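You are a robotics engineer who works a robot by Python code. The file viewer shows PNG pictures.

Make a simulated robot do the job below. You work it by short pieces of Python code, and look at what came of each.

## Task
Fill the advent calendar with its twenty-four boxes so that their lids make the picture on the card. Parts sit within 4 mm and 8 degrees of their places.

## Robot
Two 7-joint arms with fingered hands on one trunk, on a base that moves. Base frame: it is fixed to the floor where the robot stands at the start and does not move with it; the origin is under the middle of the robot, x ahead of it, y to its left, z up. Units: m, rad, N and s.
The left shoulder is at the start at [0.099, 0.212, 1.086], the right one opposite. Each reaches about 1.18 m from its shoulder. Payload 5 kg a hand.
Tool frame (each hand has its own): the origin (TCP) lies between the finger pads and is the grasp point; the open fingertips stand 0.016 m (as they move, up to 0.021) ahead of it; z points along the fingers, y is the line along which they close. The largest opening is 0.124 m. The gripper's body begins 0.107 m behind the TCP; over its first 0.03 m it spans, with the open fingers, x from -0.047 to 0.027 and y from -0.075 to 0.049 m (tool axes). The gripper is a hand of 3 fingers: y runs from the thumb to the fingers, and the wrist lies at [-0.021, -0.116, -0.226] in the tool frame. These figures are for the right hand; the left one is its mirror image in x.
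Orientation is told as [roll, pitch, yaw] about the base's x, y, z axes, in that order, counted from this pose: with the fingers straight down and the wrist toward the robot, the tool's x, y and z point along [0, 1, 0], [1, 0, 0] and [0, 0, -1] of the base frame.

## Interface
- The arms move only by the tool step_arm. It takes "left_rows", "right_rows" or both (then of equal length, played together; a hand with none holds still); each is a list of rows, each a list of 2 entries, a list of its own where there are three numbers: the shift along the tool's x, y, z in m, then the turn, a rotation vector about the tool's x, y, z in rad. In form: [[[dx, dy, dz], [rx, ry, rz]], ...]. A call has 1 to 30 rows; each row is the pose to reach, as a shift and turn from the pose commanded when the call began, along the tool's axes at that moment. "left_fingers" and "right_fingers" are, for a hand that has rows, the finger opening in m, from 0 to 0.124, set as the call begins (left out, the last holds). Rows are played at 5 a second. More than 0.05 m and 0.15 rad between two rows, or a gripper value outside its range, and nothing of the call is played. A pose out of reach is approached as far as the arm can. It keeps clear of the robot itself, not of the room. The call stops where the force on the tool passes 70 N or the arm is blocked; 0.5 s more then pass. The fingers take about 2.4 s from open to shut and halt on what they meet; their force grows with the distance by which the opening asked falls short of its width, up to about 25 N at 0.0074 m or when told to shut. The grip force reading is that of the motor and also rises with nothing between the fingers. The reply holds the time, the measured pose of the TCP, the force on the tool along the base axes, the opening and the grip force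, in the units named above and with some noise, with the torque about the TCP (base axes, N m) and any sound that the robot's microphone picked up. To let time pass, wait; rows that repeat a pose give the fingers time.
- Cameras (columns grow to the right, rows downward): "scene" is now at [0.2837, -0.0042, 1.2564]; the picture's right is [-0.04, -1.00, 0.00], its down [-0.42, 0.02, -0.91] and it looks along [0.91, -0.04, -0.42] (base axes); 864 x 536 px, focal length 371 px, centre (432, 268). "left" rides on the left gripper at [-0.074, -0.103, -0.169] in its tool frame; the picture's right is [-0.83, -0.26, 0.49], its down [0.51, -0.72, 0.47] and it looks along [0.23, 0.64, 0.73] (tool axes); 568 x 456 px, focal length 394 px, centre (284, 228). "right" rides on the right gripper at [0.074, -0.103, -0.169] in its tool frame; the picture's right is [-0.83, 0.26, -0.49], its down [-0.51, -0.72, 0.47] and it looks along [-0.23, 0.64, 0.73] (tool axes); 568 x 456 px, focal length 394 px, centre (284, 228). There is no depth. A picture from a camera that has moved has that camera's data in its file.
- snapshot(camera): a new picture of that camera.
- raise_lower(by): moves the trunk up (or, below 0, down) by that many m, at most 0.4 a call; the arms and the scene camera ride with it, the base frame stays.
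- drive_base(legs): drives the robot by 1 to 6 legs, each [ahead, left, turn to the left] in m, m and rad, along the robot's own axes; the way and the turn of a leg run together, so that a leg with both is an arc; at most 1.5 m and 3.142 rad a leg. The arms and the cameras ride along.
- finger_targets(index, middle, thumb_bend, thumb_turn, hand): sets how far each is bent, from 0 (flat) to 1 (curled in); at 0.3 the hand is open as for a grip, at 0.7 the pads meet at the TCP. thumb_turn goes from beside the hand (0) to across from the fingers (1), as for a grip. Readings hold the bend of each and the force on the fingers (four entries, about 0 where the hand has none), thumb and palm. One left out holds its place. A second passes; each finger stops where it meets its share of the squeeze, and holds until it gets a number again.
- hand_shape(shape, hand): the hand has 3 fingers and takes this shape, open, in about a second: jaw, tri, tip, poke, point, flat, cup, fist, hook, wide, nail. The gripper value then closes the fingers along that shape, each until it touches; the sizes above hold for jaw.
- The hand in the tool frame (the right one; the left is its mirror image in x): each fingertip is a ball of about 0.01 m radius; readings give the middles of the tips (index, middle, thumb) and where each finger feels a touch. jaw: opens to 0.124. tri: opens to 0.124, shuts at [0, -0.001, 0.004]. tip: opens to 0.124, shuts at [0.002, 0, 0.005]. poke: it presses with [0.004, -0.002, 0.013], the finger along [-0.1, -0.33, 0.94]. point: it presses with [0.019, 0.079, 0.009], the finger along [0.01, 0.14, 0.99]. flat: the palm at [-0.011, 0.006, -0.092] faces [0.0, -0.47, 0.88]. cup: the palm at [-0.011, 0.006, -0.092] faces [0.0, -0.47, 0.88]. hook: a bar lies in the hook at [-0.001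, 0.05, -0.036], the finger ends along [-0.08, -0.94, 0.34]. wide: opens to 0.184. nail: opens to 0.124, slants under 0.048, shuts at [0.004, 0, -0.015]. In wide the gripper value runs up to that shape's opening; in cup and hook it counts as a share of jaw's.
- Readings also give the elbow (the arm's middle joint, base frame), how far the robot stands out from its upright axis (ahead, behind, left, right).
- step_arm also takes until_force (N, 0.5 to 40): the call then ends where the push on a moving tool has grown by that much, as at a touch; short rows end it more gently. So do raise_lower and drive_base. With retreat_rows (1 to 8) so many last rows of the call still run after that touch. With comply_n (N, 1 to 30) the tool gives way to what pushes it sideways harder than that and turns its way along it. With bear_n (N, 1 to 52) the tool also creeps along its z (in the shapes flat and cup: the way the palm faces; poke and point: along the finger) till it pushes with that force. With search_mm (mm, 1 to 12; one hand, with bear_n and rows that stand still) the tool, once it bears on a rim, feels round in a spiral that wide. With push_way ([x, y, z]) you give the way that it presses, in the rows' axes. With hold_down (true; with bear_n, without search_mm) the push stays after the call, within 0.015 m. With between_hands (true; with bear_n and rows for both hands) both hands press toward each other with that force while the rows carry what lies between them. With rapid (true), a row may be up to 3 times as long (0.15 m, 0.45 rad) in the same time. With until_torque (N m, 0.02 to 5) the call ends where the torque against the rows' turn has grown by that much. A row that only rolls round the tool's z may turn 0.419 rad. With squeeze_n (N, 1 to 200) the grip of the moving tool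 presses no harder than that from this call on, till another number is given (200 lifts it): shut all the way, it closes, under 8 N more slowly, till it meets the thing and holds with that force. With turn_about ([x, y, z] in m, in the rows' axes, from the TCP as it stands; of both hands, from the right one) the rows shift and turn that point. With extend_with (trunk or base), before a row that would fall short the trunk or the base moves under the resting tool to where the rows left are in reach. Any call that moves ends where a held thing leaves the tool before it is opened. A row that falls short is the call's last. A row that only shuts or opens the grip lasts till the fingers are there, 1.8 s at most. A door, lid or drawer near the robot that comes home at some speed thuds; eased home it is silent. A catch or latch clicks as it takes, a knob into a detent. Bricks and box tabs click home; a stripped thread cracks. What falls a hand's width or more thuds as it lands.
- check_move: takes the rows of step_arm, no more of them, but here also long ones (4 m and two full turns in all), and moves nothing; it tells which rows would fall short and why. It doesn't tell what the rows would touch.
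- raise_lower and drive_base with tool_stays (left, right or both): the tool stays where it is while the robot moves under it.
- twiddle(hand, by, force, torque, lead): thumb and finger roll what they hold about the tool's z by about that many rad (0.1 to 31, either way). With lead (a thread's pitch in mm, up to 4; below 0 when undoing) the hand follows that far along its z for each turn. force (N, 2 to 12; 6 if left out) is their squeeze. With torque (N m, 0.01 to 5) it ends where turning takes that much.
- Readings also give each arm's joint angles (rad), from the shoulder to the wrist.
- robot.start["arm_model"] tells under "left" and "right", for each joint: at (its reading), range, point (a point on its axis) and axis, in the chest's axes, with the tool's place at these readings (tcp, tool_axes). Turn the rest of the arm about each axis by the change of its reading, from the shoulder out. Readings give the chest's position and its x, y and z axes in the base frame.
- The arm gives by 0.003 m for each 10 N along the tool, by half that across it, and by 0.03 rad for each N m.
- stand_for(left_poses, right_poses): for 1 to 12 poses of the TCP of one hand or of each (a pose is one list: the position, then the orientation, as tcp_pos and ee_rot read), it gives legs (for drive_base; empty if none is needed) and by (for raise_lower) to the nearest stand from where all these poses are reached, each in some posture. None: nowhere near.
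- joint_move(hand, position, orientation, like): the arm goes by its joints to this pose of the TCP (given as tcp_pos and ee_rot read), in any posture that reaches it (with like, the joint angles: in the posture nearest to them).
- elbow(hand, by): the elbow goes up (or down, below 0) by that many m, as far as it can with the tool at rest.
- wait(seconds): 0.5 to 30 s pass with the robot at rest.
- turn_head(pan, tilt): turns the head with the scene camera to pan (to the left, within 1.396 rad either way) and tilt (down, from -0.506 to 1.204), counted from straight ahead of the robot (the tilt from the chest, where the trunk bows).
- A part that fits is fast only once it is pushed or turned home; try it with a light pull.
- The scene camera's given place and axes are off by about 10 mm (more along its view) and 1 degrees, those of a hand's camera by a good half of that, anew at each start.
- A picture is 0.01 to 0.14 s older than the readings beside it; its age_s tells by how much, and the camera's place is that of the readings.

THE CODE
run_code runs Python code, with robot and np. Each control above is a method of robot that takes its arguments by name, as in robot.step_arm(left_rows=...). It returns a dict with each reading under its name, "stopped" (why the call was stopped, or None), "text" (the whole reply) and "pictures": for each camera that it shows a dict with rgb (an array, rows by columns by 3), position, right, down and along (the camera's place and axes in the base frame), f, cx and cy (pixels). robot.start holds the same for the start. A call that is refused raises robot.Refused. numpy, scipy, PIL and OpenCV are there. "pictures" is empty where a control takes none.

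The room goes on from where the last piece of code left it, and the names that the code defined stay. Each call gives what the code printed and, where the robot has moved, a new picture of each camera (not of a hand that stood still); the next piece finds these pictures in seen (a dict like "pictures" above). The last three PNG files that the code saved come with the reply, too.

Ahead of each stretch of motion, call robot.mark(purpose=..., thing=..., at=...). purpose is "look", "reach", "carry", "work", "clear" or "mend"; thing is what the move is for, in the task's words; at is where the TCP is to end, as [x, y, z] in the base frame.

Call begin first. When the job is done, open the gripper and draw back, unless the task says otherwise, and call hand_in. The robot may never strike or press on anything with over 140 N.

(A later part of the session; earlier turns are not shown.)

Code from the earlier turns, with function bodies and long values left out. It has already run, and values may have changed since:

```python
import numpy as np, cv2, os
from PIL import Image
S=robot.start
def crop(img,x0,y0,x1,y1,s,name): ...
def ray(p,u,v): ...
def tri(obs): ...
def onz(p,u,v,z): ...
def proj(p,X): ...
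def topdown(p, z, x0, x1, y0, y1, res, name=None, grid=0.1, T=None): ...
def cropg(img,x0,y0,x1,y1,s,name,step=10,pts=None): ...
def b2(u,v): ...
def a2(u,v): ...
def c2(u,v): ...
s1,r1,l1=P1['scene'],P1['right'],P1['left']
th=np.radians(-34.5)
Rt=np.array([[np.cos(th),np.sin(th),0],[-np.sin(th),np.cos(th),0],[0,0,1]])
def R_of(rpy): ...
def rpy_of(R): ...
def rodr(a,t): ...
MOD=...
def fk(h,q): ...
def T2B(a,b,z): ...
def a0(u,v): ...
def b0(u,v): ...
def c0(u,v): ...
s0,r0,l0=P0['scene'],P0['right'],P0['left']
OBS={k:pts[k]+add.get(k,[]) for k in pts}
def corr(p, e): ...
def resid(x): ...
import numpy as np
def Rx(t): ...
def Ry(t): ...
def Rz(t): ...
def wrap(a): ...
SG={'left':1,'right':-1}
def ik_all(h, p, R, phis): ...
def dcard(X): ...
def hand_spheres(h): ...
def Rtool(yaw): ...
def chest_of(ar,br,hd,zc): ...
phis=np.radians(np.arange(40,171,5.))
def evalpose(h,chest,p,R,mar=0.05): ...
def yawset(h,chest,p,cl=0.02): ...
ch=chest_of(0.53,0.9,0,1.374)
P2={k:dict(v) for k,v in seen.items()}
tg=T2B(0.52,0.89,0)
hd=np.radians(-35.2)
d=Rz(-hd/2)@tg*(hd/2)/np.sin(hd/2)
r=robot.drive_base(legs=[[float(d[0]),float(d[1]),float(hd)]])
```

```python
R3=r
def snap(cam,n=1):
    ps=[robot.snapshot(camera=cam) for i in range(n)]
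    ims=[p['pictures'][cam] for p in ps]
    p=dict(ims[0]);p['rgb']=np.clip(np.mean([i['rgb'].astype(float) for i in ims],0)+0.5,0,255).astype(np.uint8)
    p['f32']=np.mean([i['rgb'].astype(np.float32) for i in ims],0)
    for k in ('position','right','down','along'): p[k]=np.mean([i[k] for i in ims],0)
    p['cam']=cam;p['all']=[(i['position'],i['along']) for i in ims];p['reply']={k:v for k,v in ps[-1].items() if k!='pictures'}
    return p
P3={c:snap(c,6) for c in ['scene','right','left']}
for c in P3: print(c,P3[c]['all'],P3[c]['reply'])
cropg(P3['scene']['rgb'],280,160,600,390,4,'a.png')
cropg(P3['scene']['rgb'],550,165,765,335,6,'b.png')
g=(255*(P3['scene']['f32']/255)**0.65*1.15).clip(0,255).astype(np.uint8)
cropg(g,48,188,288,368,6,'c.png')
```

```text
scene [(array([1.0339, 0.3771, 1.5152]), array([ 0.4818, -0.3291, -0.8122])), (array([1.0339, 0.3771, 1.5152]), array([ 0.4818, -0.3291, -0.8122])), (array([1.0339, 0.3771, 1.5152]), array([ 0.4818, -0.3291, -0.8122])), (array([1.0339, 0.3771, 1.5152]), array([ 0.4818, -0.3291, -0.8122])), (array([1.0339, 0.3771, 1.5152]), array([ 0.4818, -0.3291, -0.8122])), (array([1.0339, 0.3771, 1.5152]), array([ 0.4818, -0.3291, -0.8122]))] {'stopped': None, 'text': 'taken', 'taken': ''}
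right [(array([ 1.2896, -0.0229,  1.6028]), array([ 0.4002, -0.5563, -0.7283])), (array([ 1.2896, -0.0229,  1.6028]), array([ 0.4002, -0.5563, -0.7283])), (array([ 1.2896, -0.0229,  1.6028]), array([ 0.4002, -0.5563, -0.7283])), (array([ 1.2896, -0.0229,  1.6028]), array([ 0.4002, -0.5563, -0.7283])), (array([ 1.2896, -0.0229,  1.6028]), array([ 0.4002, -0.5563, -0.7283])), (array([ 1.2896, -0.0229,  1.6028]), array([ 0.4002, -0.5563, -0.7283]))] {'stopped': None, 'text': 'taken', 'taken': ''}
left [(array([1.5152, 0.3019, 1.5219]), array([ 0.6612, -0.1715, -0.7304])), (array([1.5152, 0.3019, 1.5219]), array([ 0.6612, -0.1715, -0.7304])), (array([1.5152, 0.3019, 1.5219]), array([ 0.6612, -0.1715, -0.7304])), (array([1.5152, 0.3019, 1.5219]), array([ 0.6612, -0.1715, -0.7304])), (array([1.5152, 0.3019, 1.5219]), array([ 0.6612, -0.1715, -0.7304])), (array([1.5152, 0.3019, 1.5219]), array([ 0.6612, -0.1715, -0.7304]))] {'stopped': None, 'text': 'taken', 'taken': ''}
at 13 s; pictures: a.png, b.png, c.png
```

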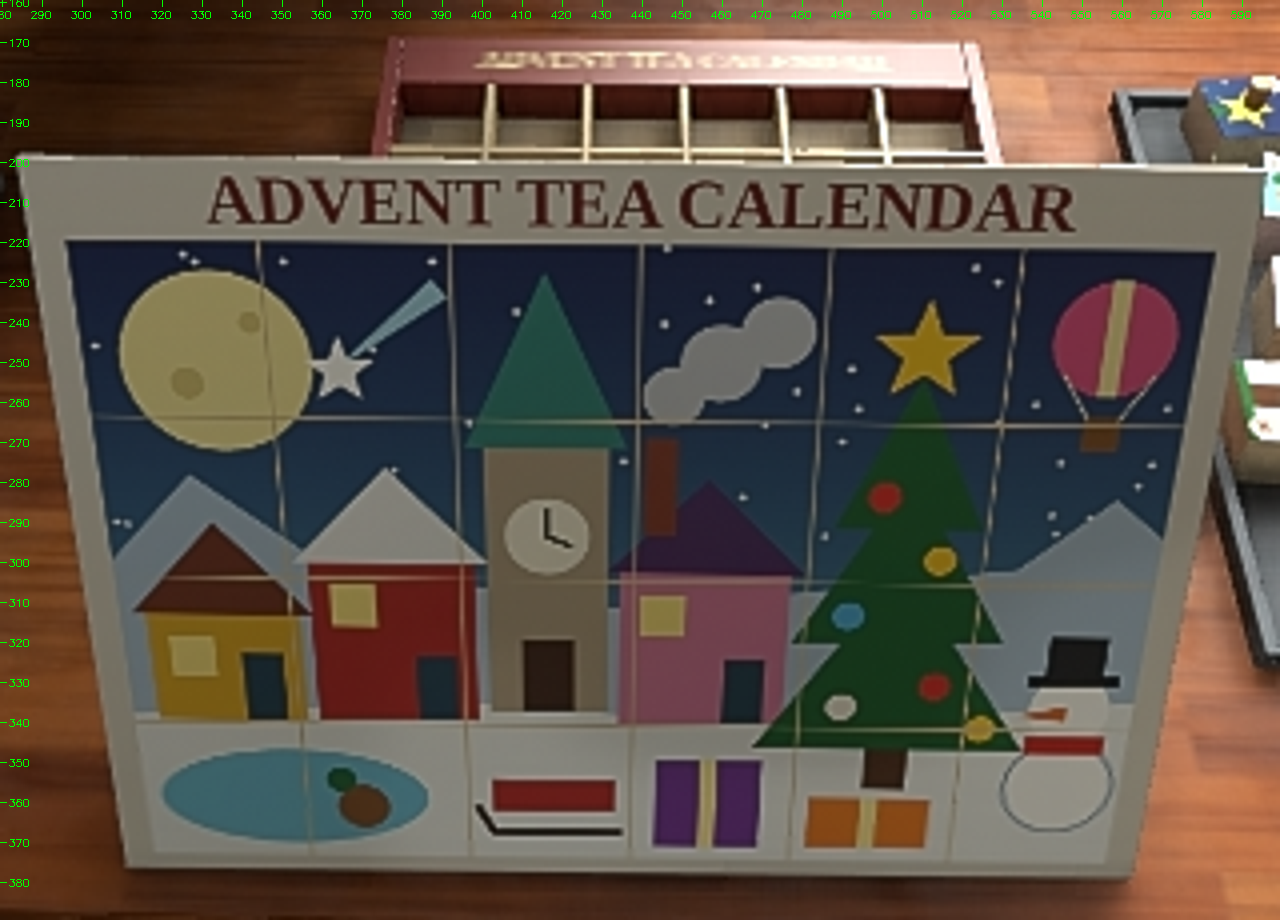

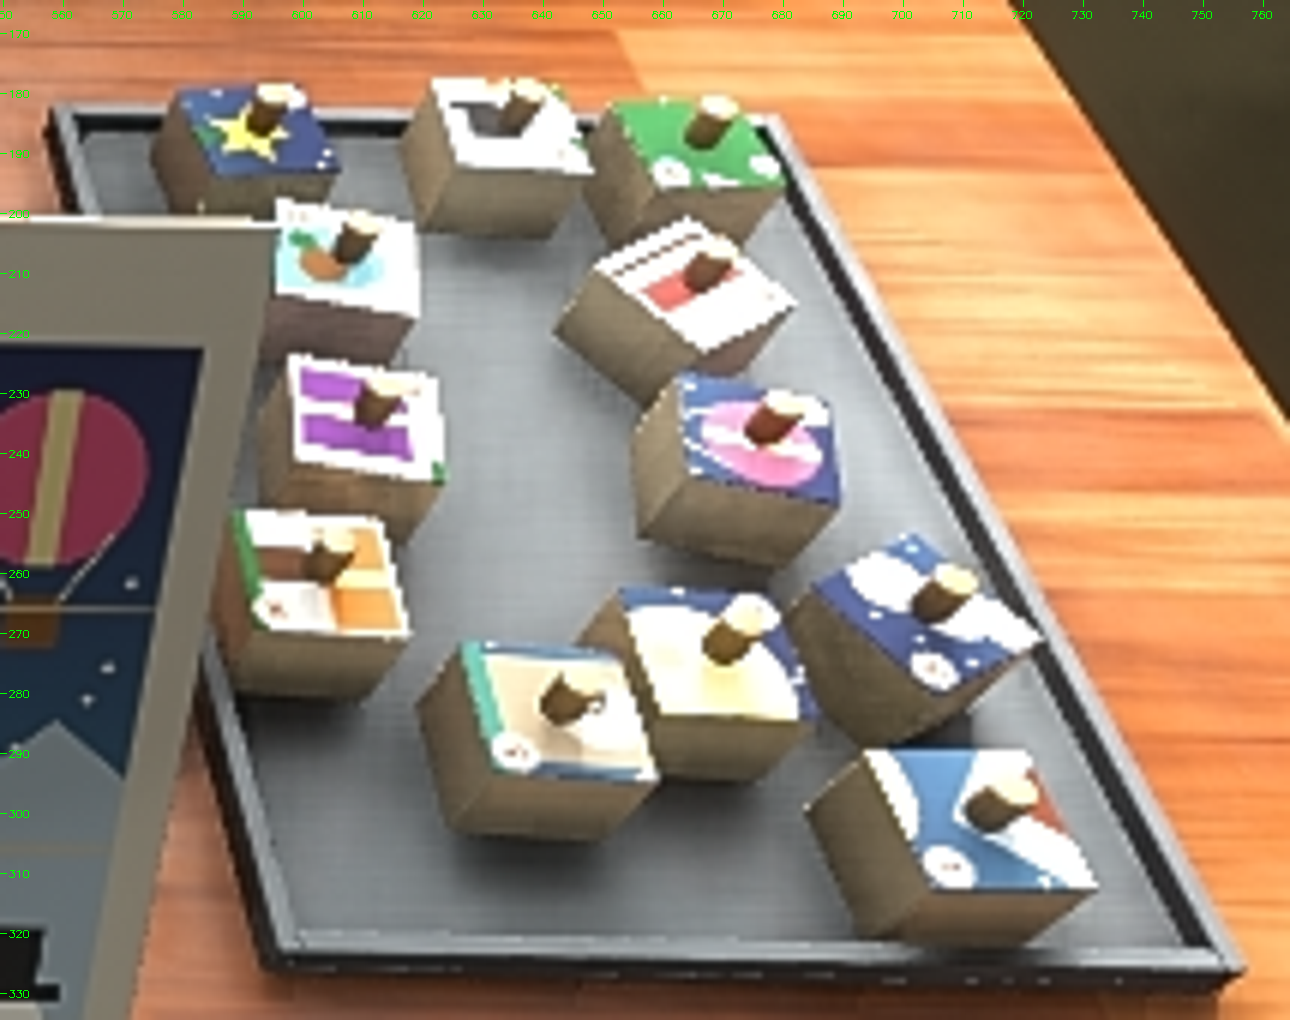

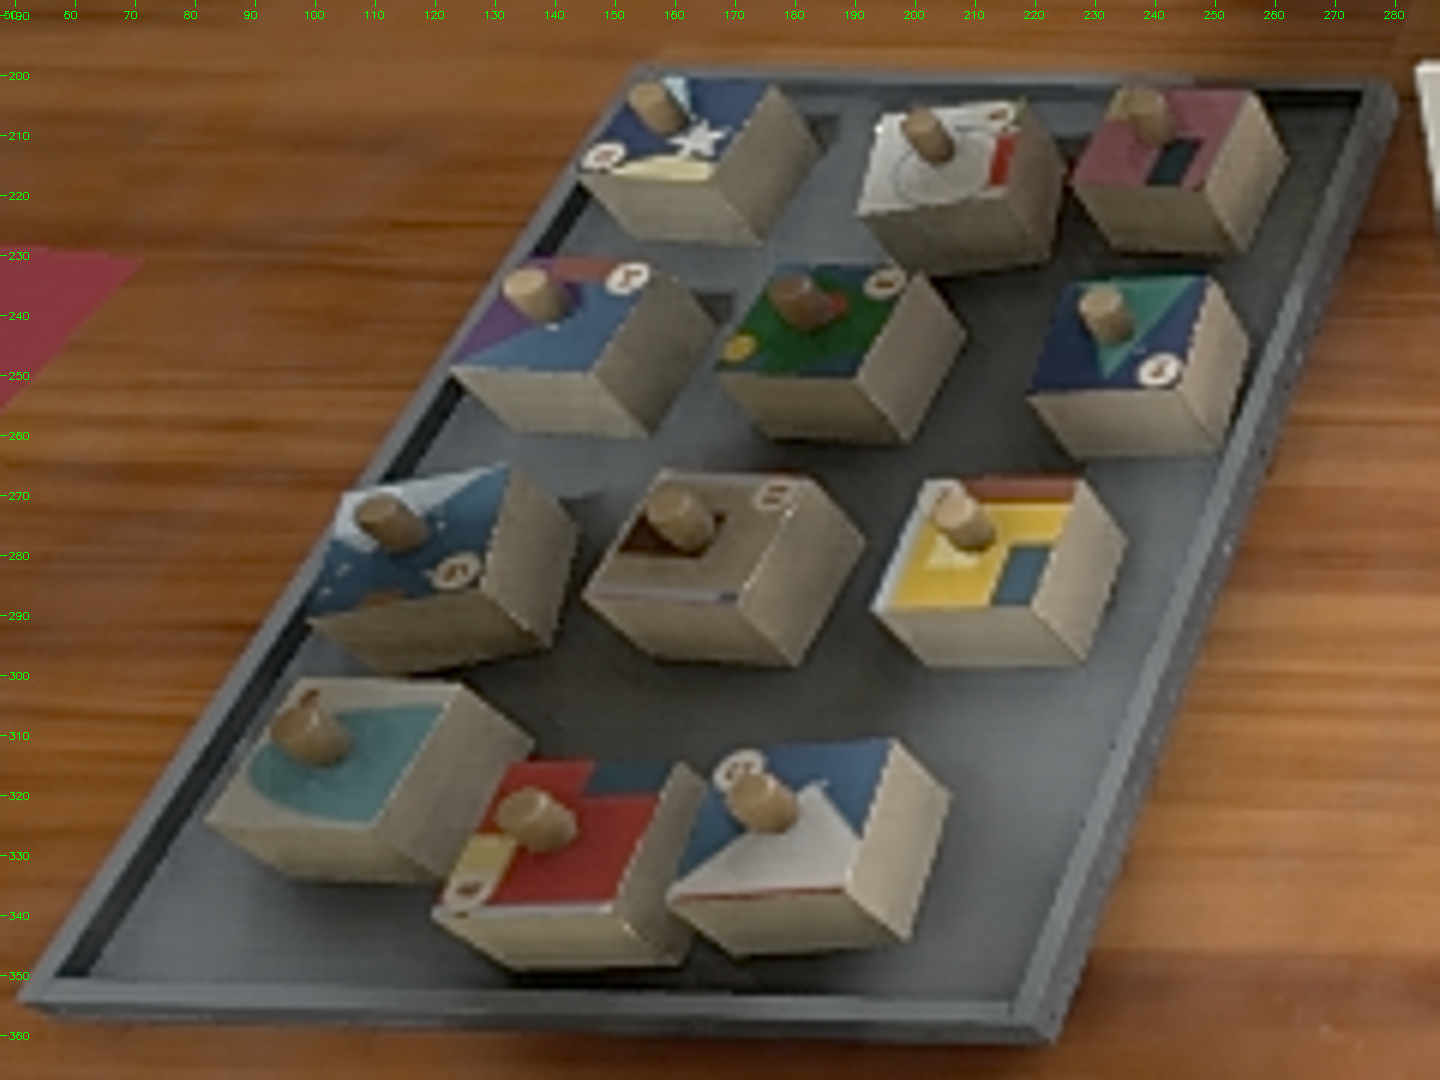

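```python
a=robot.snapshot(camera='right')['pictures']['right']['rgb'].astype(float);b=robot.snapshot(camera='right')['pictures']['right']['rgb'].astype(float);print('grain',np.std(a-b))
def a3(u,v): return (280+u/4-0.5,160+v/4-0.5)
src=np.float32([a3(65,239),a3(1217,252),a3(1106,863),a3(152,853)])
TS=96
dst=np.float32([[0,0],[6*TS,0],[6*TS,4*TS],[0,4*TS]])-0.5
Hc=cv2.getPerspectiveTransform(src,dst)
TPL=cv2.warpPerspective(P3['scene']['f32'],Hc,(6*TS,4*TS),flags=cv2.INTER_CUBIC)
v=cv2.resize((TPL*1.6).clip(0,255).astype(np.uint8),None,fx=2,fy=2,interpolation=cv2.INTER_CUBIC)
for i in range(1,6):
    for j in range(1,4): cv2.drawMarker(v,(i*TS*2,j*TS*2),(255,0,0),cv2.MARKER_CROSS,14,1)
Image.fromarray(v).save('a.png')
def bright(p,gm=0.7,k=1.1): return (255*(p['f32']/255)**gm*k).clip(0,255).astype(np.uint8)
cropg(bright(P3['right']),0,210,270,456,5,'b.png')
cropg(bright(P3['left'],0.6,1.2),280,190,568,456,4,'c.png')
```

```text
grain 5.173015423840724
at 13 s; pictures: a.png, b.png, c.png
```

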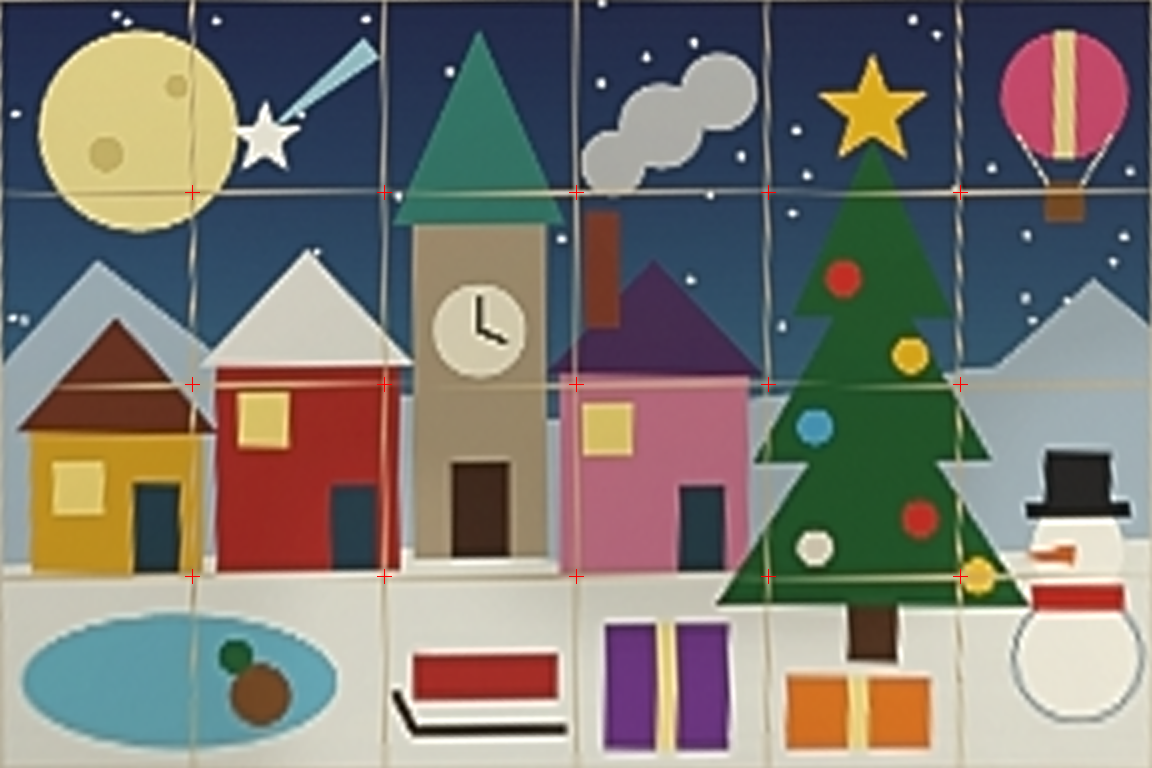

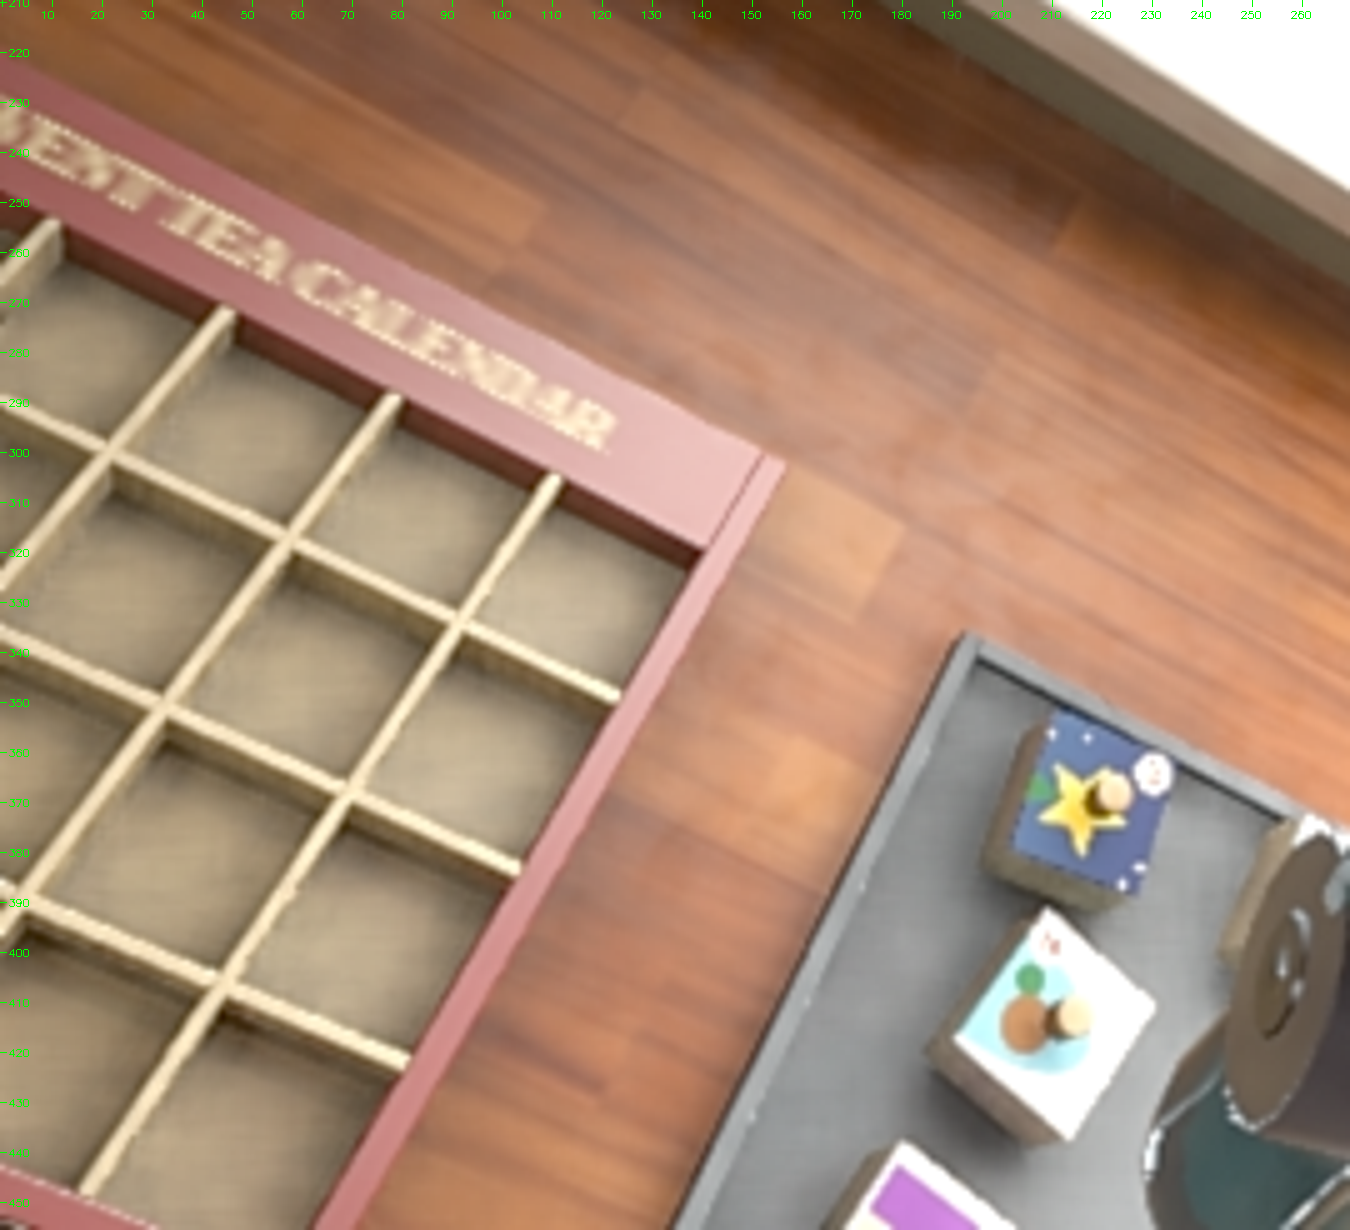

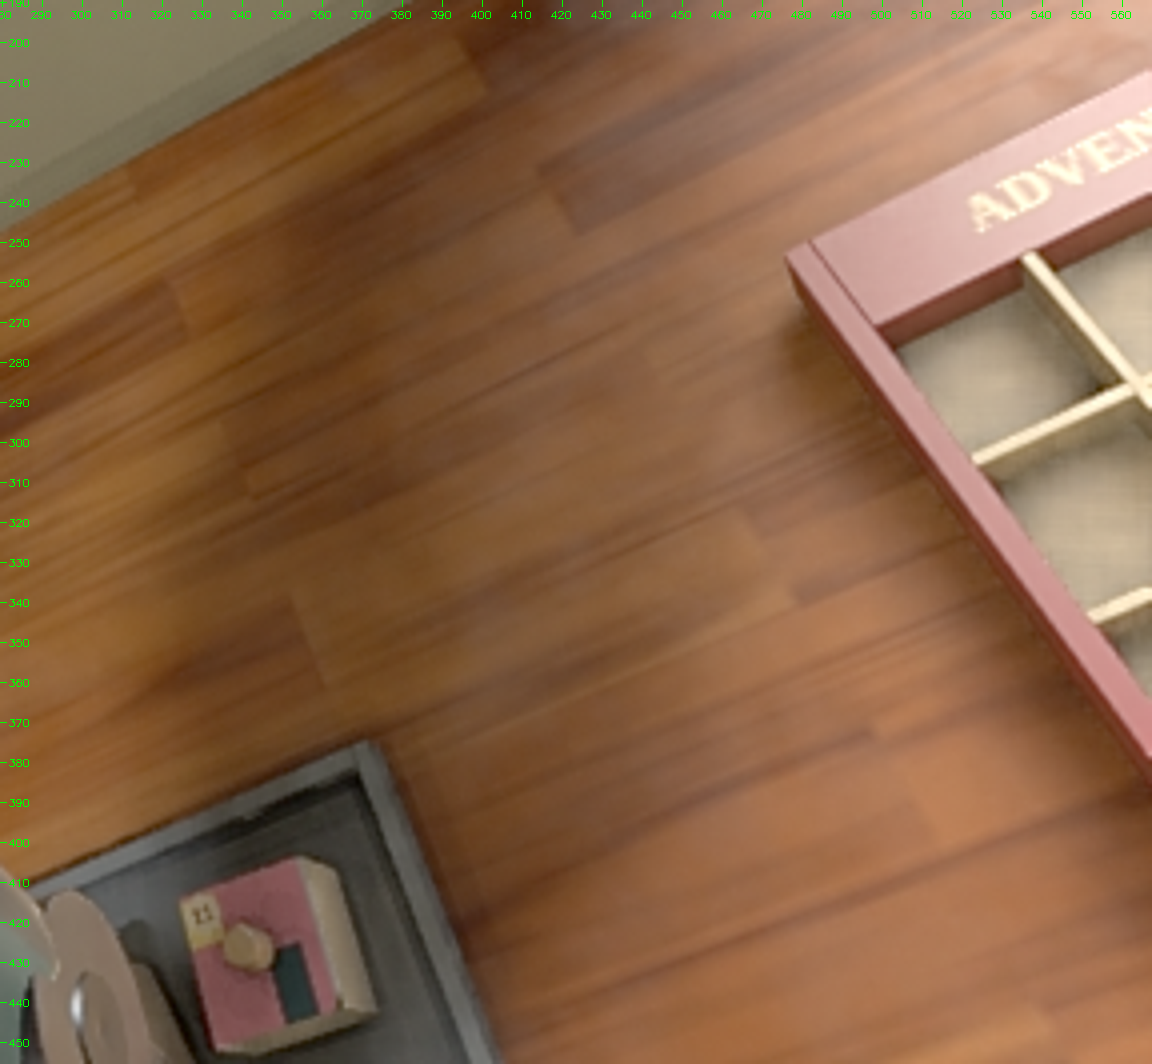

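```python
from scipy.ndimage import map_coordinates, gaussian_filter
from scipy.sparse import lil_matrix
def toT(p,cam):
    M=np.stack([p['right'],p['down'],p['along']],1);U,_,Vt=np.linalg.svd(M);M=U@Vt
    return dict(cam=cam,o=Rt@np.array(p['position']),M=Rt@M,f=p['f'],cx=p['cx'],cy=p['cy'],img=p.get('f32',p['rgb']).astype(np.float32),meas=[],pts=[])
PAR={};PRI={}
def setp(k,v,s,mu=None):
    PAR[k]=np.array(v,float);PRI[k]=(np.array(v if mu is None else mu,float),np.ones(len(v))*np.array(s,float))
setp('cam_scene',[0]*8,[.006,.006,.012,.01,.01,.01,.01,.02])
for c in ('left','right'): setp('cam_'+c,[0]*8,[.004,.004,.008,.007,.007,.007,.01,.02])
VW={}
def addview(name,p,cam,sig=(.0008,.0018)):
    VW[name]=toT(p,cam);VW[name]['name']=name;setp('v_'+name,[0]*6,[sig[0]]*3+[sig[1]]*3);return VW[name]
def rv(w):
    t=np.linalg.norm(w);return np.eye(3) if t<1e-12 else rodr(w/t,t)
def campose(V,P=None):
    P=P or PAR;e=P['cam_'+V['cam']];n=P['v_'+V['name']]
    o=V['o']+V['M']@e[:3];M=V['M']@rv(e[3:6])
    Rn=rv(n[3:]);c=V.get('tcp',V['o'])
    return c+Rn@(o-c)+n[:3],Rn@M,V['f']*(1+e[6]),e[7]
def pj(V,X,P=None):
    o,M,f,k=campose(V,P);Y=(np.asarray(X,float)-o)@M;x=Y[...,:2]/np.maximum(Y[...,2:],1e-3)
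    x=x*(1+k*np.minimum((x*x).sum(-1,keepdims=True),2.0))
    return x*f+[V['cx']-0.5,V['cy']-0.5]
def unpj(V,uv,z):
    o,M,f,k=campose(V);xd=(np.asarray(uv,float)-[V['cx']-0.5,V['cy']-0.5])/f;x=xd.copy()
    for i in range(8): x=xd/(1+k*(x*x).sum(-1,keepdims=True))
    d=np.concatenate([x,np.ones_like(x[...,:1])],-1)@M.T
    return o+d*((z-o[2])/d[...,2:])
# entities: pose 'cal'=[a,b,yaw,z]; shape 'cals'=[pitch,t/2,e,ws,wf,wn,dzrim]; boxes 'bRC'=[a,b,yaw]; 'bz'=[z lid on tray]; 'bs'=[w,hb,rk,hk]; card=[a,b,z,yaw,lean], 'cards'=[pitch,mx,mtop,mbot]
setp('cal',[1.20,0.852,0,0.936],[.05,.05,.05,.02]);setp('cals',[.055,.002,-.002,.007,.032,.007,0.0],[.003,.001,.002,.003,.005,.003,.003])
setp('bz',[0.942],[.01]);setp('bs',[.023,.038,.0055,.016],[.003,.005,.002,.004])
setp('card',[0.93,0.887,1.02,0,0.52],[.05,.05,.05,.05,.1]);setp('cards',[.066,.013,.035,.008],[.01,.01,.01,.01])
def entpose(e,P):
    if e=='cal': c=P['cal'];return Rz(c[2]),np.array([c[0],c[1],c[3]]),P['cals']
    if e=='card':
        c=P['card'];return Rz(c[3])@Ry(c[4]-np.pi/2),c[:3],P['cards']
    c=P[e]
    if len(c)==3: return Rz(c[2]),np.array([c[0],c[1],P['bz'][0]]),P['bs']
    return Rz(c[2])@Ry(c[4])@Rx(c[5]),np.array([c[0],c[1],c[3]]),P['bs']
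def entdeps(e): return {'cal':['cal','cals'],'card':['card','cards']}.get(e) or ([e,'bz','bs'] if len(PAR[e])==3 else [e,'bs'])
def entpts(e,A,P=None):
    R,t,s=entpose(e,P or PAR);return (A@s)@R.T+t
def mkA(n,**kw):
    A=np.zeros((3,n))
    for ax,d in kw.items():
        for i,c in d.items(): A['xyz'.index(ax),i]=c
    return A
def addpt(vn,e,A,uv,s=0.8): VW[vn]['pts'].append((e,A,np.array(uv,float),s))
def solve(free,views,verbose=True,fs=1.5,nfev=30):
    sizes=[len(PAR[k]) for k in free];off=dict(zip(free,np.r_[0,np.cumsum(sizes)[:-1]]));N=sum(sizes)
    blocks=[]
    for vn in views:
        V=VW[vn];by={}
        for e,A,uv,s in V['pts']:
            for n in ([1,0],[0,1]): by.setdefault(e,[]).append((A[None],uv[None],np.array([n],float),np.array([s])))
        for e,A,uv,n,s in V['meas']: by.setdefault(e,[]).append((A,uv,n,s))
        for e,L in by.items():
            deps=[k for k in entdeps(e)+['cam_'+V['cam'],'v_'+vn] if k in off]
            if deps: blocks.append((V,e,*[np.concatenate([l[i] for l in L]) for i in range(4)],deps))
    def rb(B): V,e,A,uv,n,s,_=B;return ((pj(V,entpts(e,A))-uv)*n).sum(1)/s
    for it in range(nfev):
        H=np.zeros((N,N));g=np.zeros(N);allr=[]
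        for B in blocks:
            r0=rb(B);w=1/(1+(r0/fs)**2) if it>0 else 1/np.sqrt(1+(r0/fs)**2);J=[];idx=[]
            for k in B[-1]:
                for i in range(len(PAR[k])):
                    PAR[k][i]+=1e-6;J.append((rb(B)-r0)/1e-6);PAR[k][i]-=1e-6;idx.append(off[k]+i)
            J=np.array(J);H[np.ix_(idx,idx)]+=(J*w)@J.T;g[idx]+=(J*w)@r0;allr.append(r0*B[5])
        for k in free:
            mu,s=PRI[k];sl=slice(off[k],off[k]+len(mu));H[sl,sl]+=np.diag(1/s**2);g[sl]+=(PAR[k]-mu)/s**2
        dx=-np.linalg.solve(H,g)
        for k in free: PAR[k]+=dx[off[k]:off[k]+len(PAR[k])]
        if np.abs(dx).max()<2e-5: break
    C=np.sqrt(np.diag(np.linalg.inv(H)));SD={k:C[off[k]:off[k]+len(PAR[k])] for k in free}
    allr=np.concatenate(allr)
    if verbose: print('it',it,'n',len(allr),'median|r| px %.2f'%np.median(np.abs(allr)),'out>1px %.2f'%np.mean(np.abs(allr)>1))
    return SD
addview('s3',P3['scene'],'scene');addview('r3',P3['right'],'right');addview('l3',P3['left'],'left')
for n,p,c in [('s0',s0,'scene'),('s1',s1,'scene'),('r0',r0,'right'),('r1',r1,'right'),('l0',l0,'left'),('l1',l1,'left'),('s2',P2['scene'],'scene')]: addview(n,p,c,(.002,.003))
def gridA(i,j): return mkA(7,x={0:2-i},y={0:3-j})
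def calcorner(sx,sy): return mkA(7,x={0:2*sx,2:sx,(4 if sx>0 else 5):sx},y={0:3*sy,2:sy,3:sy},z={6:1})
f_=lambda x0,y0,s:(lambda u,v:(x0+u/s-0.5,y0+v/s-0.5))
rb3,lc3,sR,sL=f_(0,210,5),f_(280,190,4),f_(550,165,6),f_(48,188,6)
for ij,uv in {(1,5):(461,625),(1,4):(291,541),(1,3):(109,453),(2,5):(348,795),(2,4):(165,707),(3,5):(225,986),(3,4):(22,898)}.items(): addpt('r3','cal',gridA(*ij),rb3(*uv))
addpt('r3','cal',calcorner(1,-1),rb3(788,463));addpt('l3','cal',calcorner(1,1),lc3(786,257));addpt('l3','cal',gridA(1,1),lc3(1137,386))
addpt('s3','cal',calcorner(1,1),a3(390,38));addpt('s3','cal',calcorner(1,-1),a3(976,43))
for j,uv in enumerate([(487,151),(586,152),(686,153),(786,154),(886,155)]): addpt('s3','cal',gridA(1,j+1),a3(*uv))
for ij,uv in {(1,5):(917,347),(2,5):(842,354),(3,5):(764,360),(1,4):(877,280),(2,4):(803,285),(3,4):(724,287),(1,3):(837,216),(2,3):(765,218)}.items(): addpt('r1','cal',gridA(*ij),b2(*uv),1.0)
nm={id(s0):'s0',id(s1):'s1',id(r0):'r0',id(r1):'r1',id(l0):'l0',id(l1):'l1'}
cardA=dict(card_br=mkA(4,x={0:-2,3:-1},y={0:-3,1:-1}),card_bl=mkA(4,x={0:-2,3:-1},y={0:3,1:1}),card_tr=mkA(4,x={0:2,2:1},y={0:-3,1:-1}),card_tl=mkA(4,x={0:2,2:1},y={0:3,1:1}))
def cardpt(u,v): return mkA(4,x={0:2-v/192},y={0:3-u/192})
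cardA.update(star=cardpt(872,109),orn_blue=cardpt(815,426),orn_white=cardpt(815,548),orn_red=cardpt(843,278),duck=cardpt(260,695))
for k,A in cardA.items():
    for p,u,v in OBS[k]: addpt(nm[id(p)],'card',A,(u,v),1.0)
for k,uv in dict(card_tl=(17,157),card_tr=(1262,171),card_br=(1131,877),card_bl=(126,866)).items(): addpt('s3','card',cardA[k],a3(*uv))
for t_,uv in zip([(0,0),(1152,0),(1152,768),(0,768)],src): addpt('s3','card',cardpt(*t_),uv,0.5)
for k,A in dict(cal_fr_top=calcorner(-1,-1),cal_br_top=calcorner(1,-1)).items():
    for p,u,v in OBS[k]: addpt(nm[id(p)],'cal',A,(u,v),1.0)
CORN={'04':(sR,[(300,87),(341,170),(210,174),(178,90)]),'25':(sR,[(594,172),(463,167),(431,77),(556,82)]),'24':(sR,[(655,190),(612,100),(738,98),(785,183)]),
'31':(sR,[(277,199),(412,213),(421,317),(275,297)]),'32':(sR,[(798,302),(703,353),(592,268),(688,215)]),'33':(sR,[(436,368),(447,484),(294,466),(287,353)]),
'05':(sR,[(826,393),(840,505),(686,480),(679,372)]),'34':(sR,[(255,628),(232,509),(377,514),(411,637)]),'12':(sR,[(500,772),(462,642),(615,650),(661,781)]),
'00':(sR,[(765,590),(820,717),(663,714),(617,588)]),'03':(sR,[(938,700),(808,590),(910,533),(1047,640)]),'10':(sR,[(930,889),(864,749),(1025,750),(1100,888)]),
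'01':(sL,[(574,172),(645,75),(772,82),(708,181)]),'35':(sL,[(1024,97),(1002,200),(856,215),(882,112)]),'23':(sL,[(1120,87),(1252,90),(1202,187),(1068,184)]),
'13':(sL,[(665,262),(590,373),(447,368),(528,257)]),'14':(sL,[(915,266),(857,377),(714,373),(778,263)]),'02':(sL,[(1177,387),(1028,394),(1070,278),(1213,273)]),
'15':(sL,[(477,590),(303,620),(343,493),(510,462)]),'22':(sL,[(812,476),(737,602),(582,595),(663,470)]),'20':(sL,[(927,478),(1082,478),(1030,607),(870,609)]),
'30':(sL,[(303,677),(465,680),(377,828),(205,822)]),'21':(sL,[(432,913),(513,760),(680,760),(608,915)]),'11':(sL,[(722,748),(896,738),(843,892),(665,904)])}
CS=[(1,1),(1,-1),(-1,-1),(-1,1)]
def lidA(k): return mkA(4,x={0:CS[k][0]},y={0:CS[k][1]})
knobA=mkA(4,z={3:1})
BOX=['b'+k for k in CORN];SIDE={'b'+k:('right' if v[0] is sR else 'left') for k,v in CORN.items()}
for k,(fn,cs) in CORN.items():
    uv=np.array([fn(*c) for c in cs]);X=unpj(VW['s3'],uv,0.942);up=X[0]+X[1]-X[2]-X[3]
    setp('b'+k,[*X.mean(0)[:2],np.arctan2(up[1],up[0])],[.03,.03,.3])
    for i in range(4): addpt('s3','b'+k,lidA(i),uv[i])
for i,uv in enumerate([(1180,760),(1138,895),(1009,870),(1058,708)]): addpt('r3','b04',lidA(i),rb3(*uv),1.5)
for i,uv in enumerate([(1046,907),(1157,1004),(1070,1140),(954,1040)]): addpt('r3','b31',lidA(i),rb3(*uv))
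for i,uv in enumerate([(181,897),(298,857),(337,1008),(215,1048)]): addpt('l3','b23',lidA(i),lc3(*uv))
addpt('r3','b04',knobA,rb3(1114,793));addpt('r3','b31',knobA,rb3(1074,1016));addpt('l3','b23',knobA,lc3(243,943))
for k,b,uv in [('knob_clock','b12',(588,686)),('knob_mtn','b10',(1017,790)),('knob_star','b04',(275,91)),('knob_gift','b34',(338,540))]:
    addpt('s3',b,knobA,sR(*uv))
    for p,u,v in OBS[k]: addpt(nm[id(p)],b,knobA,(u,v),1.0)
SD=solve(list(PAR),list(VW))
for k in PAR: print(k,PAR[k],SD[k] if k[0]!='v' else '', round(np.degrees(PAR[k][2]),1) if k in BOX else '')
```

```text
it 7 n 424 median|r| px 0.21 out>1px 0.04
cam_scene [-0.0006 -0.0015 -0.0012  0.0056  0.0025 -0.0019  0.0046  0.0038] [0.0035 0.0032 0.0055 0.0031 0.0028 0.0025 0.0054 0.006 ] 
cam_left [ 0.001   0.0008  0.0023 -0.0055  0.0009 -0.0041  0.0051  0.0125] [0.0031 0.0031 0.0053 0.0044 0.0039 0.0033 0.0075 0.0092] 
cam_right [-0.0016  0.0006 -0.0095 -0.0072 -0.0126  0.0007 -0.0061  0.0027] [0.0029 0.0028 0.0052 0.0033 0.0037 0.0031 0.0067 0.0067] 
cal [ 1.2013  0.8533 -0.0029  0.9335] [0.0027 0.0026 0.0044 0.0037] 
cals [ 0.0561  0.002  -0.0002  0.0067  0.0369  0.0095  0.0007] [0.0003 0.001  0.0015 0.0016 0.0019 0.002  0.0014] 
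bz [0.9399] [0.0036] 
bs [0.0243 0.038  0.0055 0.0161] [0.0002 0.005  0.002  0.0009] 
card [ 0.9279  0.8865  1.0229 -0.0067  0.5232] [0.0028 0.0028 0.0035 0.0031 0.0046] 
cards [0.0664 0.0122 0.0284 0.0077] [0.0003 0.0006 0.0007 0.0008] 
v_s3 [-0.      0.      0.     -0.      0.0001  0.    ]  
v_r3 [-0.0001 -0.     -0.     -0.      0.0002 -0.0002]  
v_l3 [-0.     -0.      0.0001  0.     -0.0001  0.0001]  
v_s0 [ 0.0003  0.0002 -0.0001  0.0003  0.0001 -0.0003]  
v_s1 [-0.0001 -0.0001  0.0002 -0.     -0.0008  0.0002]  
v_r0 [-0.0008  0.0001  0.0007  0.0013  0.0006  0.0003]  
v_r1 [ 0.0003  0.0003 -0.0004 -0.0009  0.0015  0.0006]  
v_l0 [ 0.0002  0.0001  0.0001 -0.0005 -0.0003  0.0004]  
v_l1 [-0.0002 -0.0002 -0.0011 -0.0004  0.0009  0.0002]  
v_s2 [0. 0. 0. 0. 0. 0.]  
b04 [ 1.2909  0.5298 -1.5143] [0.0025 0.0024 0.0256] -86.8
b25 [1.294  0.433  3.0995] [0.0028 0.0027 0.0304] 177.6
b24 [1.2842 0.3657 1.5782] [0.0029 0.0029 0.0303] 90.4
b31 [ 1.2231  0.5151 -0.2472] [0.0025 0.0024 0.0161] -14.2
b32 [ 1.2097  0.3937 -2.6208] [0.0027 0.0027 0.028 ] -150.2
b33 [ 1.1454  0.5295 -1.7661] [0.0027 0.0025 0.0289] -101.2
b05 [ 1.1375  0.3989 -1.8381] [0.0027 0.0026 0.0278] -105.3
b34 [1.0791 0.5633 1.5055] [0.0025 0.0024 0.0251] 86.3
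b12 [1.0252 0.503  1.513 ] [0.0025 0.0024 0.0232] 86.7
b00 [ 1.0483  0.4461 -1.5967] [0.0026 0.0025 0.0236] -91.5
b03 [1.0629 0.3738 2.0707] [0.0026 0.0027 0.0236] 118.6
b10 [0.9874 0.3896 1.5662] [0.0025 0.0025 0.0218] 89.7
b01 [1.2114 1.4812 1.4992] [0.0039 0.0043 0.0273] 85.9
b35 [ 1.198   1.3813 -1.3974] [0.0037 0.0039 0.028 ] -80.1
b23 [ 1.2083  1.3065 -0.0785] [0.0033 0.0035 0.0145] -4.5
b13 [ 1.1236  1.4825 -1.6342] [0.0039 0.0043 0.0252] -93.6
b14 [ 1.1221  1.3956 -1.603 ] [0.0037 0.0039 0.0255] -91.8
b02 [ 1.1171  1.2917 -3.093 ] [0.0035 0.0036 0.0258] -177.2
b15 [ 1.0316  1.4862 -2.8926] [0.0039 0.0044 0.0225] -165.7
b22 [ 1.0342  1.3975 -1.6342] [0.0037 0.0039 0.023 ] -93.6
b20 [1.032  1.31   0.0085] [0.0035 0.0037 0.0231] 0.5
b30 [ 0.9573  1.4695 -0.0278] [0.0039 0.0044 0.0204] -1.6
b21 [0.9302 1.3929 1.5779] [0.0037 0.004  0.02  ] 90.4
b11 [0.9357 1.3319 0.0787] [0.0036 0.0038 0.0205] 4.5
at 13 s; pictures: none, as the robot has not moved
```

```python
def seg(A0,A1,n,lo=0.12,hi=0.88):
    t=np.linspace(lo,hi,n)[:,None,None];return A0*(1-t)+A1*t,np.repeat((A1-A0)[None],n,0)
def cal_edges(n=5):
    L=[]
    def xl(i,side): # coefficient dict for opening edge of row i ; side=+1 far
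        k=2-i if side>0 else 1-i
        return ({0:k,2:side},1) if abs(k)==2 else ({0:k,1:-side},0)
    def yl(j,side):
        k=3-j if side>0 else 2-j
        return ({0:k,2:side},1) if abs(k)==3 else ({0:k,1:-side},0)
    for i in range(4):
        for j in range(6):
            for s in (1,-1):
                x,rim=xl(i,s);L.append(seg(mkA(7,x=x,y=yl(j,1)[0],z={6:rim}),mkA(7,x=x,y=yl(j,-1)[0],z={6:rim}),n,.15,.85))
                y,rim=yl(j,s);L.append(seg(mkA(7,x=xl(i,1)[0],y=y,z={6:rim}),mkA(7,x=xl(i,-1)[0],y=y,z={6:rim}),n,.15,.85))
    for k in range(4): L.append(seg(calcorner(*CS[k]),calcorner(*CS[(k+1)%4]),4*n,.04,.96))
    return np.concatenate([l[0] for l in L]),np.concatenate([l[1] for l in L])
CE=cal_edges()
def box_edges(V,e,n=8):
    R,t,s=entpose(e,PAR);c=R.T@(campose(V)[0]-t);L=[];dn=mkA(4,z={1:-1})
    vis=[c[0]>s[0]+.01,c[1]<-s[0]-.01,c[0]<-s[0]-.01,c[1]>s[0]+.01]
    for k in range(4):
        L.append(seg(lidA(k),lidA((k+1)%4),n))
        if vis[k] and V.get('bottom',True): L.append(seg(lidA(k)+dn,lidA((k+1)%4)+dn,n//2,.2,.8))
        if vis[k]!=vis[k-1]: L.append(seg(lidA(k),lidA(k)+dn,n//2,.2,.8))
    a0_=np.arctan2(c[1],c[0])
    for sg in (1,-1):
        a=a0_+sg*np.pi/2;B=mkA(4,x={2:np.cos(a)},y={2:np.sin(a)});L.append(seg(B,B+knobA,3,.2,.8))
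    an=np.linspace(0,2*np.pi,10,endpoint=False)
    L.append((np.array([mkA(4,x={2:np.cos(a)},y={2:np.sin(a)},z={3:1}) for a in an]),np.array([mkA(4,x={2:-np.sin(a)},y={2:np.cos(a)}) for a in an])))
    return np.concatenate([l[0] for l in L]),np.concatenate([l[1] for l in L])
def card_edges():
    L=[];cs=[(0,0),(1152,0),(1152,768),(0,768)]
    for k in (0,1,3): L.append(seg(cardpt(*cs[k]),cardpt(*cs[(k+1)%4]),12,*[(.03,.97),(.03,.35),0,(.6,.97)][k]))
    ks=['card_tl','card_tr','card_br','card_bl']
    for k in (0,1,3): L.append(seg(cardA[ks[k]],cardA[ks[(k+1)%4]],14,.04,.96))
    return np.concatenate([l[0] for l in L]),np.concatenate([l[1] for l in L])
def hitbox(o,X,R,t,lo,hi,eps=0.0015):
    oo=(o-t)@R;d=(X-o)@R;Ln=np.linalg.norm(d,axis=1)
    with np.errstate(all='ignore'): t0=(lo-oo)/d;t1=(hi-oo)/d
    tn=np.minimum(t0,t1).max(1);tf=np.maximum(t0,t1).min(1)
    return (tn<tf)&(tf>0)&(tn<1-eps/Ln)
def visible(V,e,X,boxes):
    o=campose(V)[0];ok=np.ones(len(X),bool);g=0.002
    if e!='card':
        R,t,s=entpose('card',PAR);ok&=~hitbox(o,X,R,t,np.array([-2*s[0]-s[3],-3*s[0]-s[1]-.004,-.006]),np.array([2*s[0]+s[2]+.004,3*s[0]+s[1]+.004,.002]))
    for b in boxes:
        R,t,s=entpose(b,PAR)
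        if b!=e:
            ok&=~hitbox(o,X,R,t,np.array([-s[0]-.001,-s[0]-.001,-s[1]]),np.array([s[0]+.001,s[0]+.001,.001]))
            ok&=~hitbox(o,X,R,t,np.array([-s[2]-.001,-s[2]-.001,0]),np.array([s[2]+.001,s[2]+.001,s[3]+.001]))
        else:
            low=((X-t)@R)[:,2]<1e-4;ok&=~(low&hitbox(o,X,R,t,np.array([-s[2],-s[2],0]),np.array([s[2],s[2],s[3]+.001])))
    if e[0]=='b':
        R,t,s=entpose('cal',PAR);ok&=~hitbox(o,X,R,t,np.array([-2*s[0]-.01,-3*s[0]-.008,-.04]),np.array([2*s[0]+.04,3*s[0]+.008,0.001]))
    return ok
def measure(vn,ents,rng=2.5,boxes=None,thr=5,sig=0.7):
    V=VW[vn];boxes=V.get('boxes',BOX) if boxes is None else boxes
    if 'sm' not in V: V['sm']=gaussian_filter(V['img'],(0.6,0.6,0))
    H_,W_=V['sm'].shape[:2];V['meas']=[m for m in V['meas'] if m[0] not in ents]
    for e in ents:
        A,D=CE if e=='cal' else card_edges() if e=='card' else box_edges(V,e)
        X=entpts(e,A);uv=pj(V,X);tg=pj(V,entpts(e,A+0.01*D))-uv;tg/=np.linalg.norm(tg,axis=1)[:,None]+1e-12;n=np.stack([-tg[:,1],tg[:,0]],1)
        o,M,_,_=campose(V)
        ok=(uv[:,0]>5)&(uv[:,0]<W_-6)&(uv[:,1]>5)&(uv[:,1]<H_-6)&((X-o)@M[:,2]>0.05)&visible(V,e,X,boxes)
        if V.get('mask') is not None:
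            ii=np.clip(uv.round().astype(int),0,[W_-1,H_-1]);ok&=~V['mask'][ii[:,1],ii[:,0]]
        if not ok.any(): continue
        A,uv,tg,n=A[ok],uv[ok],tg[ok],n[ok]
        ss=np.arange(-rng-0.5,rng+0.51,0.25);Pp=uv[:,None,None]+ss[None,:,None,None]*n[:,None,None]+np.array([-1.,0,1.])[None,None,:,None]*tg[:,None,None]
        I=np.stack([map_coordinates(V['sm'][...,c],[Pp[...,1],Pp[...,0]],order=1,mode='nearest') for c in range(3)],-1).mean(2)
        G=np.linalg.norm(I[:,4:]-I[:,:-4],axis=-1);sc=ss[2:-2]
        pk=np.zeros_like(G,bool);pk[:,1:-1]=(G[:,1:-1]>=G[:,:-2])&(G[:,1:-1]>G[:,2:])
        sco=np.where(pk,G*np.exp(-0.5*(sc/(0.6*rng))**2),0);j=sco.argmax(1);i=np.arange(len(j));good=(sco[i,j]>0)&(G[i,j]>thr);j=np.clip(j,1,len(sc)-2)
        dn=G[i,j-1]-2*G[i,j]+G[i,j+1];dl=sc[j]+0.25*np.clip(0.5*(G[i,j-1]-G[i,j+1])/np.minimum(dn,-1e-6),-1,1)
        if good.any(): V['meas'].append((e,A[good],(uv+dl[:,None]*n)[good],n[good],np.full(good.sum(),sig)))
def overlay(vn,ents,box,s,name,gm=0.75,meas=True):
    V=VW[vn];x0,y0,x1,y1=box;im=(255*(V['img'][y0:y1,x0:x1].clip(0,255)/255)**gm).astype(np.uint8);im=cv2.resize(im,None,fx=s,fy=s,interpolation=cv2.INTER_CUBIC)
    tr=lambda uv:tuple((((np.array(uv)-[x0,y0]+0.5)*s-0.5)*16).round().clip(-1e6,1e6).astype(int).tolist())
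    for e in ents:
        A,D=CE if e=='cal' else card_edges() if e=='card' else box_edges(V,e)
        X=entpts(e,A);ok=visible(V,e,X,V.get('boxes',BOX))
        for u in pj(V,X[ok]): cv2.circle(im,tr(u),20,(0,255,255),-1,cv2.LINE_AA,4)
    if meas:
        for e,A,uv,n,sg in V['meas']:
            if e in ents:
                rr=((pj(V,entpts(e,A))-uv)*n).sum(1)
                for u in uv[np.abs(rr)>1]: cv2.circle(im,tr(u),20,(255,0,0),-1,cv2.LINE_AA,4)
    if name: Image.fromarray(im).save(name)
    return im
def polymask(poly,sh=(456,568)):
    m=np.zeros(sh,np.uint8);cv2.fillPoly(m,[np.array(poly,np.int32)],1);return m>0
MOPEN=polymask([(222,456),(225,425),(245,372),(292,335),(310,270),(325,240),(288,215),(322,150),(395,100),(440,98),(568,140),(568,456)])
for n in ('r0','r1','r3'): VW[n]['mask']=MOPEN
for n in ('l0','l1','l3'): VW[n]['mask']=MOPEN[:,::-1]
RB=[b for b in BOX if SIDE[b]=='right'];LB=[b for b in BOX if SIDE[b]=='left']
for it in range(3):
    for vn,ents in dict(s3=['cal','card']+BOX,r3=['cal']+RB,l3=['cal']+LB,r0=['cal']+RB,r1=['cal','card']+RB,l1=['card'],s0=['card']+RB,s1=['card']+RB).items(): measure(vn,ents,rng=2.0 if it<2 else 1.5)
    SD=solve(list(PAR),list(VW),nfev=8)
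for k in PAR:
    if k[0]!='v': print(k,PAR[k],SD[k], round(np.degrees(PAR[k][2]),1) if k in BOX else '')
overlay('s3',RB,(550,165,765,335),5,'a.png');overlay('s3',LB,(48,188,288,368),5,'b.png');overlay('r3',['cal']+RB,(0,210,270,456),4,'c.png');
```

```text
it 6 n 5706 median|r| px 0.24 out>1px 0.06
it 6 n 5720 median|r| px 0.24 out>1px 0.06
it 5 n 5649 median|r| px 0.24 out>1px 0.03
cam_scene [ 0.0011 -0.0013  0.0037  0.0069  0.0014 -0.0018  0.0003 -0.0016] [0.0028 0.0024 0.0036 0.0016 0.0021 0.0019 0.0027 0.0016] 
cam_left [ 0.0018  0.0005  0.0025 -0.0033 -0.0007 -0.0035  0.0079  0.0084] [0.0027 0.0027 0.0044 0.0034 0.0028 0.0024 0.006  0.0057] 
cam_right [-0.0021  0.001  -0.0122 -0.0059 -0.01    0.0014 -0.001  -0.0002] [0.0024 0.0022 0.0036 0.0021 0.0021 0.0021 0.0036 0.0026] 
cal [ 1.2027  0.8532 -0.0058  0.9345] [0.0022 0.0023 0.0022 0.0028] 
cals [ 0.0561  0.0023 -0.0016  0.0093  0.0397  0.0095  0.0003] [0.0002 0.0001 0.0002 0.0002 0.0003 0.0007 0.0003] 
bz [0.9393] [0.0027] 
bs [0.0244 0.0354 0.0059 0.0168] [0.0001 0.0002 0.0001 0.0001] 
card [ 0.9283  0.8857  1.0244 -0.007   0.5228] [0.0023 0.0024 0.0027 0.0023 0.0022] 
cards [0.066  0.013  0.0292 0.0085] [0.0002 0.0002 0.0003 0.0007] 
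b04 [ 1.2927  0.5292 -1.4986] [0.002  0.002  0.0103] -85.9
b25 [1.2959 0.4317 3.0598] [0.002  0.002  0.0135] 175.3
b24 [1.2867 0.3638 1.6121] [0.002  0.002  0.0165] 92.4
b31 [ 1.2242  0.514  -0.2518] [0.002  0.002  0.0095] -14.4
b32 [ 1.2121  0.3918 -2.6277] [0.0019 0.0019 0.011 ] -150.6
b33 [ 1.147   0.5285 -1.7835] [0.002  0.002  0.0119] -102.2
b05 [ 1.1399  0.3969 -1.8178] [0.002  0.002  0.0128] -104.2
b34 [1.0803 0.5624 1.504 ] [0.002  0.0021 0.0125] 86.2
b12 [1.027  0.5028 1.4876] [0.002  0.002  0.0114] 85.2
b00 [ 1.0493  0.4451 -1.6162] [0.002 0.002 0.011] -92.6
b03 [1.0659 0.3722 2.0464] [0.002  0.002  0.0083] 117.3
b10 [0.989  0.3887 1.5795] [0.002 0.002 0.009] 90.5
b01 [1.2139 1.4839 1.5041] [0.0031 0.0035 0.0196] 86.2
b35 [ 1.2005  1.383  -1.3788] [0.0029 0.0033 0.0179] -79.0
b23 [ 1.2107  1.3072 -0.075 ] [0.0028 0.0031 0.0108] -4.3
b13 [ 1.1254  1.4856 -1.6351] [0.0031 0.0035 0.018 ] -93.7
b14 [ 1.1235  1.3969 -1.6238] [0.003  0.0033 0.0174] -93.0
b02 [ 1.118   1.2925 -3.0722] [0.0028 0.0031 0.0174] -176.0
b15 [ 1.0331  1.4879 -2.8825] [0.0031 0.0035 0.0157] -165.2
b22 [ 1.0352  1.3985 -1.6464] [0.003  0.0033 0.0157] -94.3
b20 [1.0335 1.3102 0.0166] [0.0029 0.0031 0.0153] 1.0
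b30 [ 0.9577  1.472  -0.0411] [0.0031 0.0035 0.0143] -2.4
b21 [0.9314 1.3941 1.5938] [0.003  0.0033 0.0145] 91.3
b11 [0.9368 1.3321 0.0886] [0.0029 0.0032 0.014 ] 5.1
at 13 s; pictures: a.png, b.png, c.png
```

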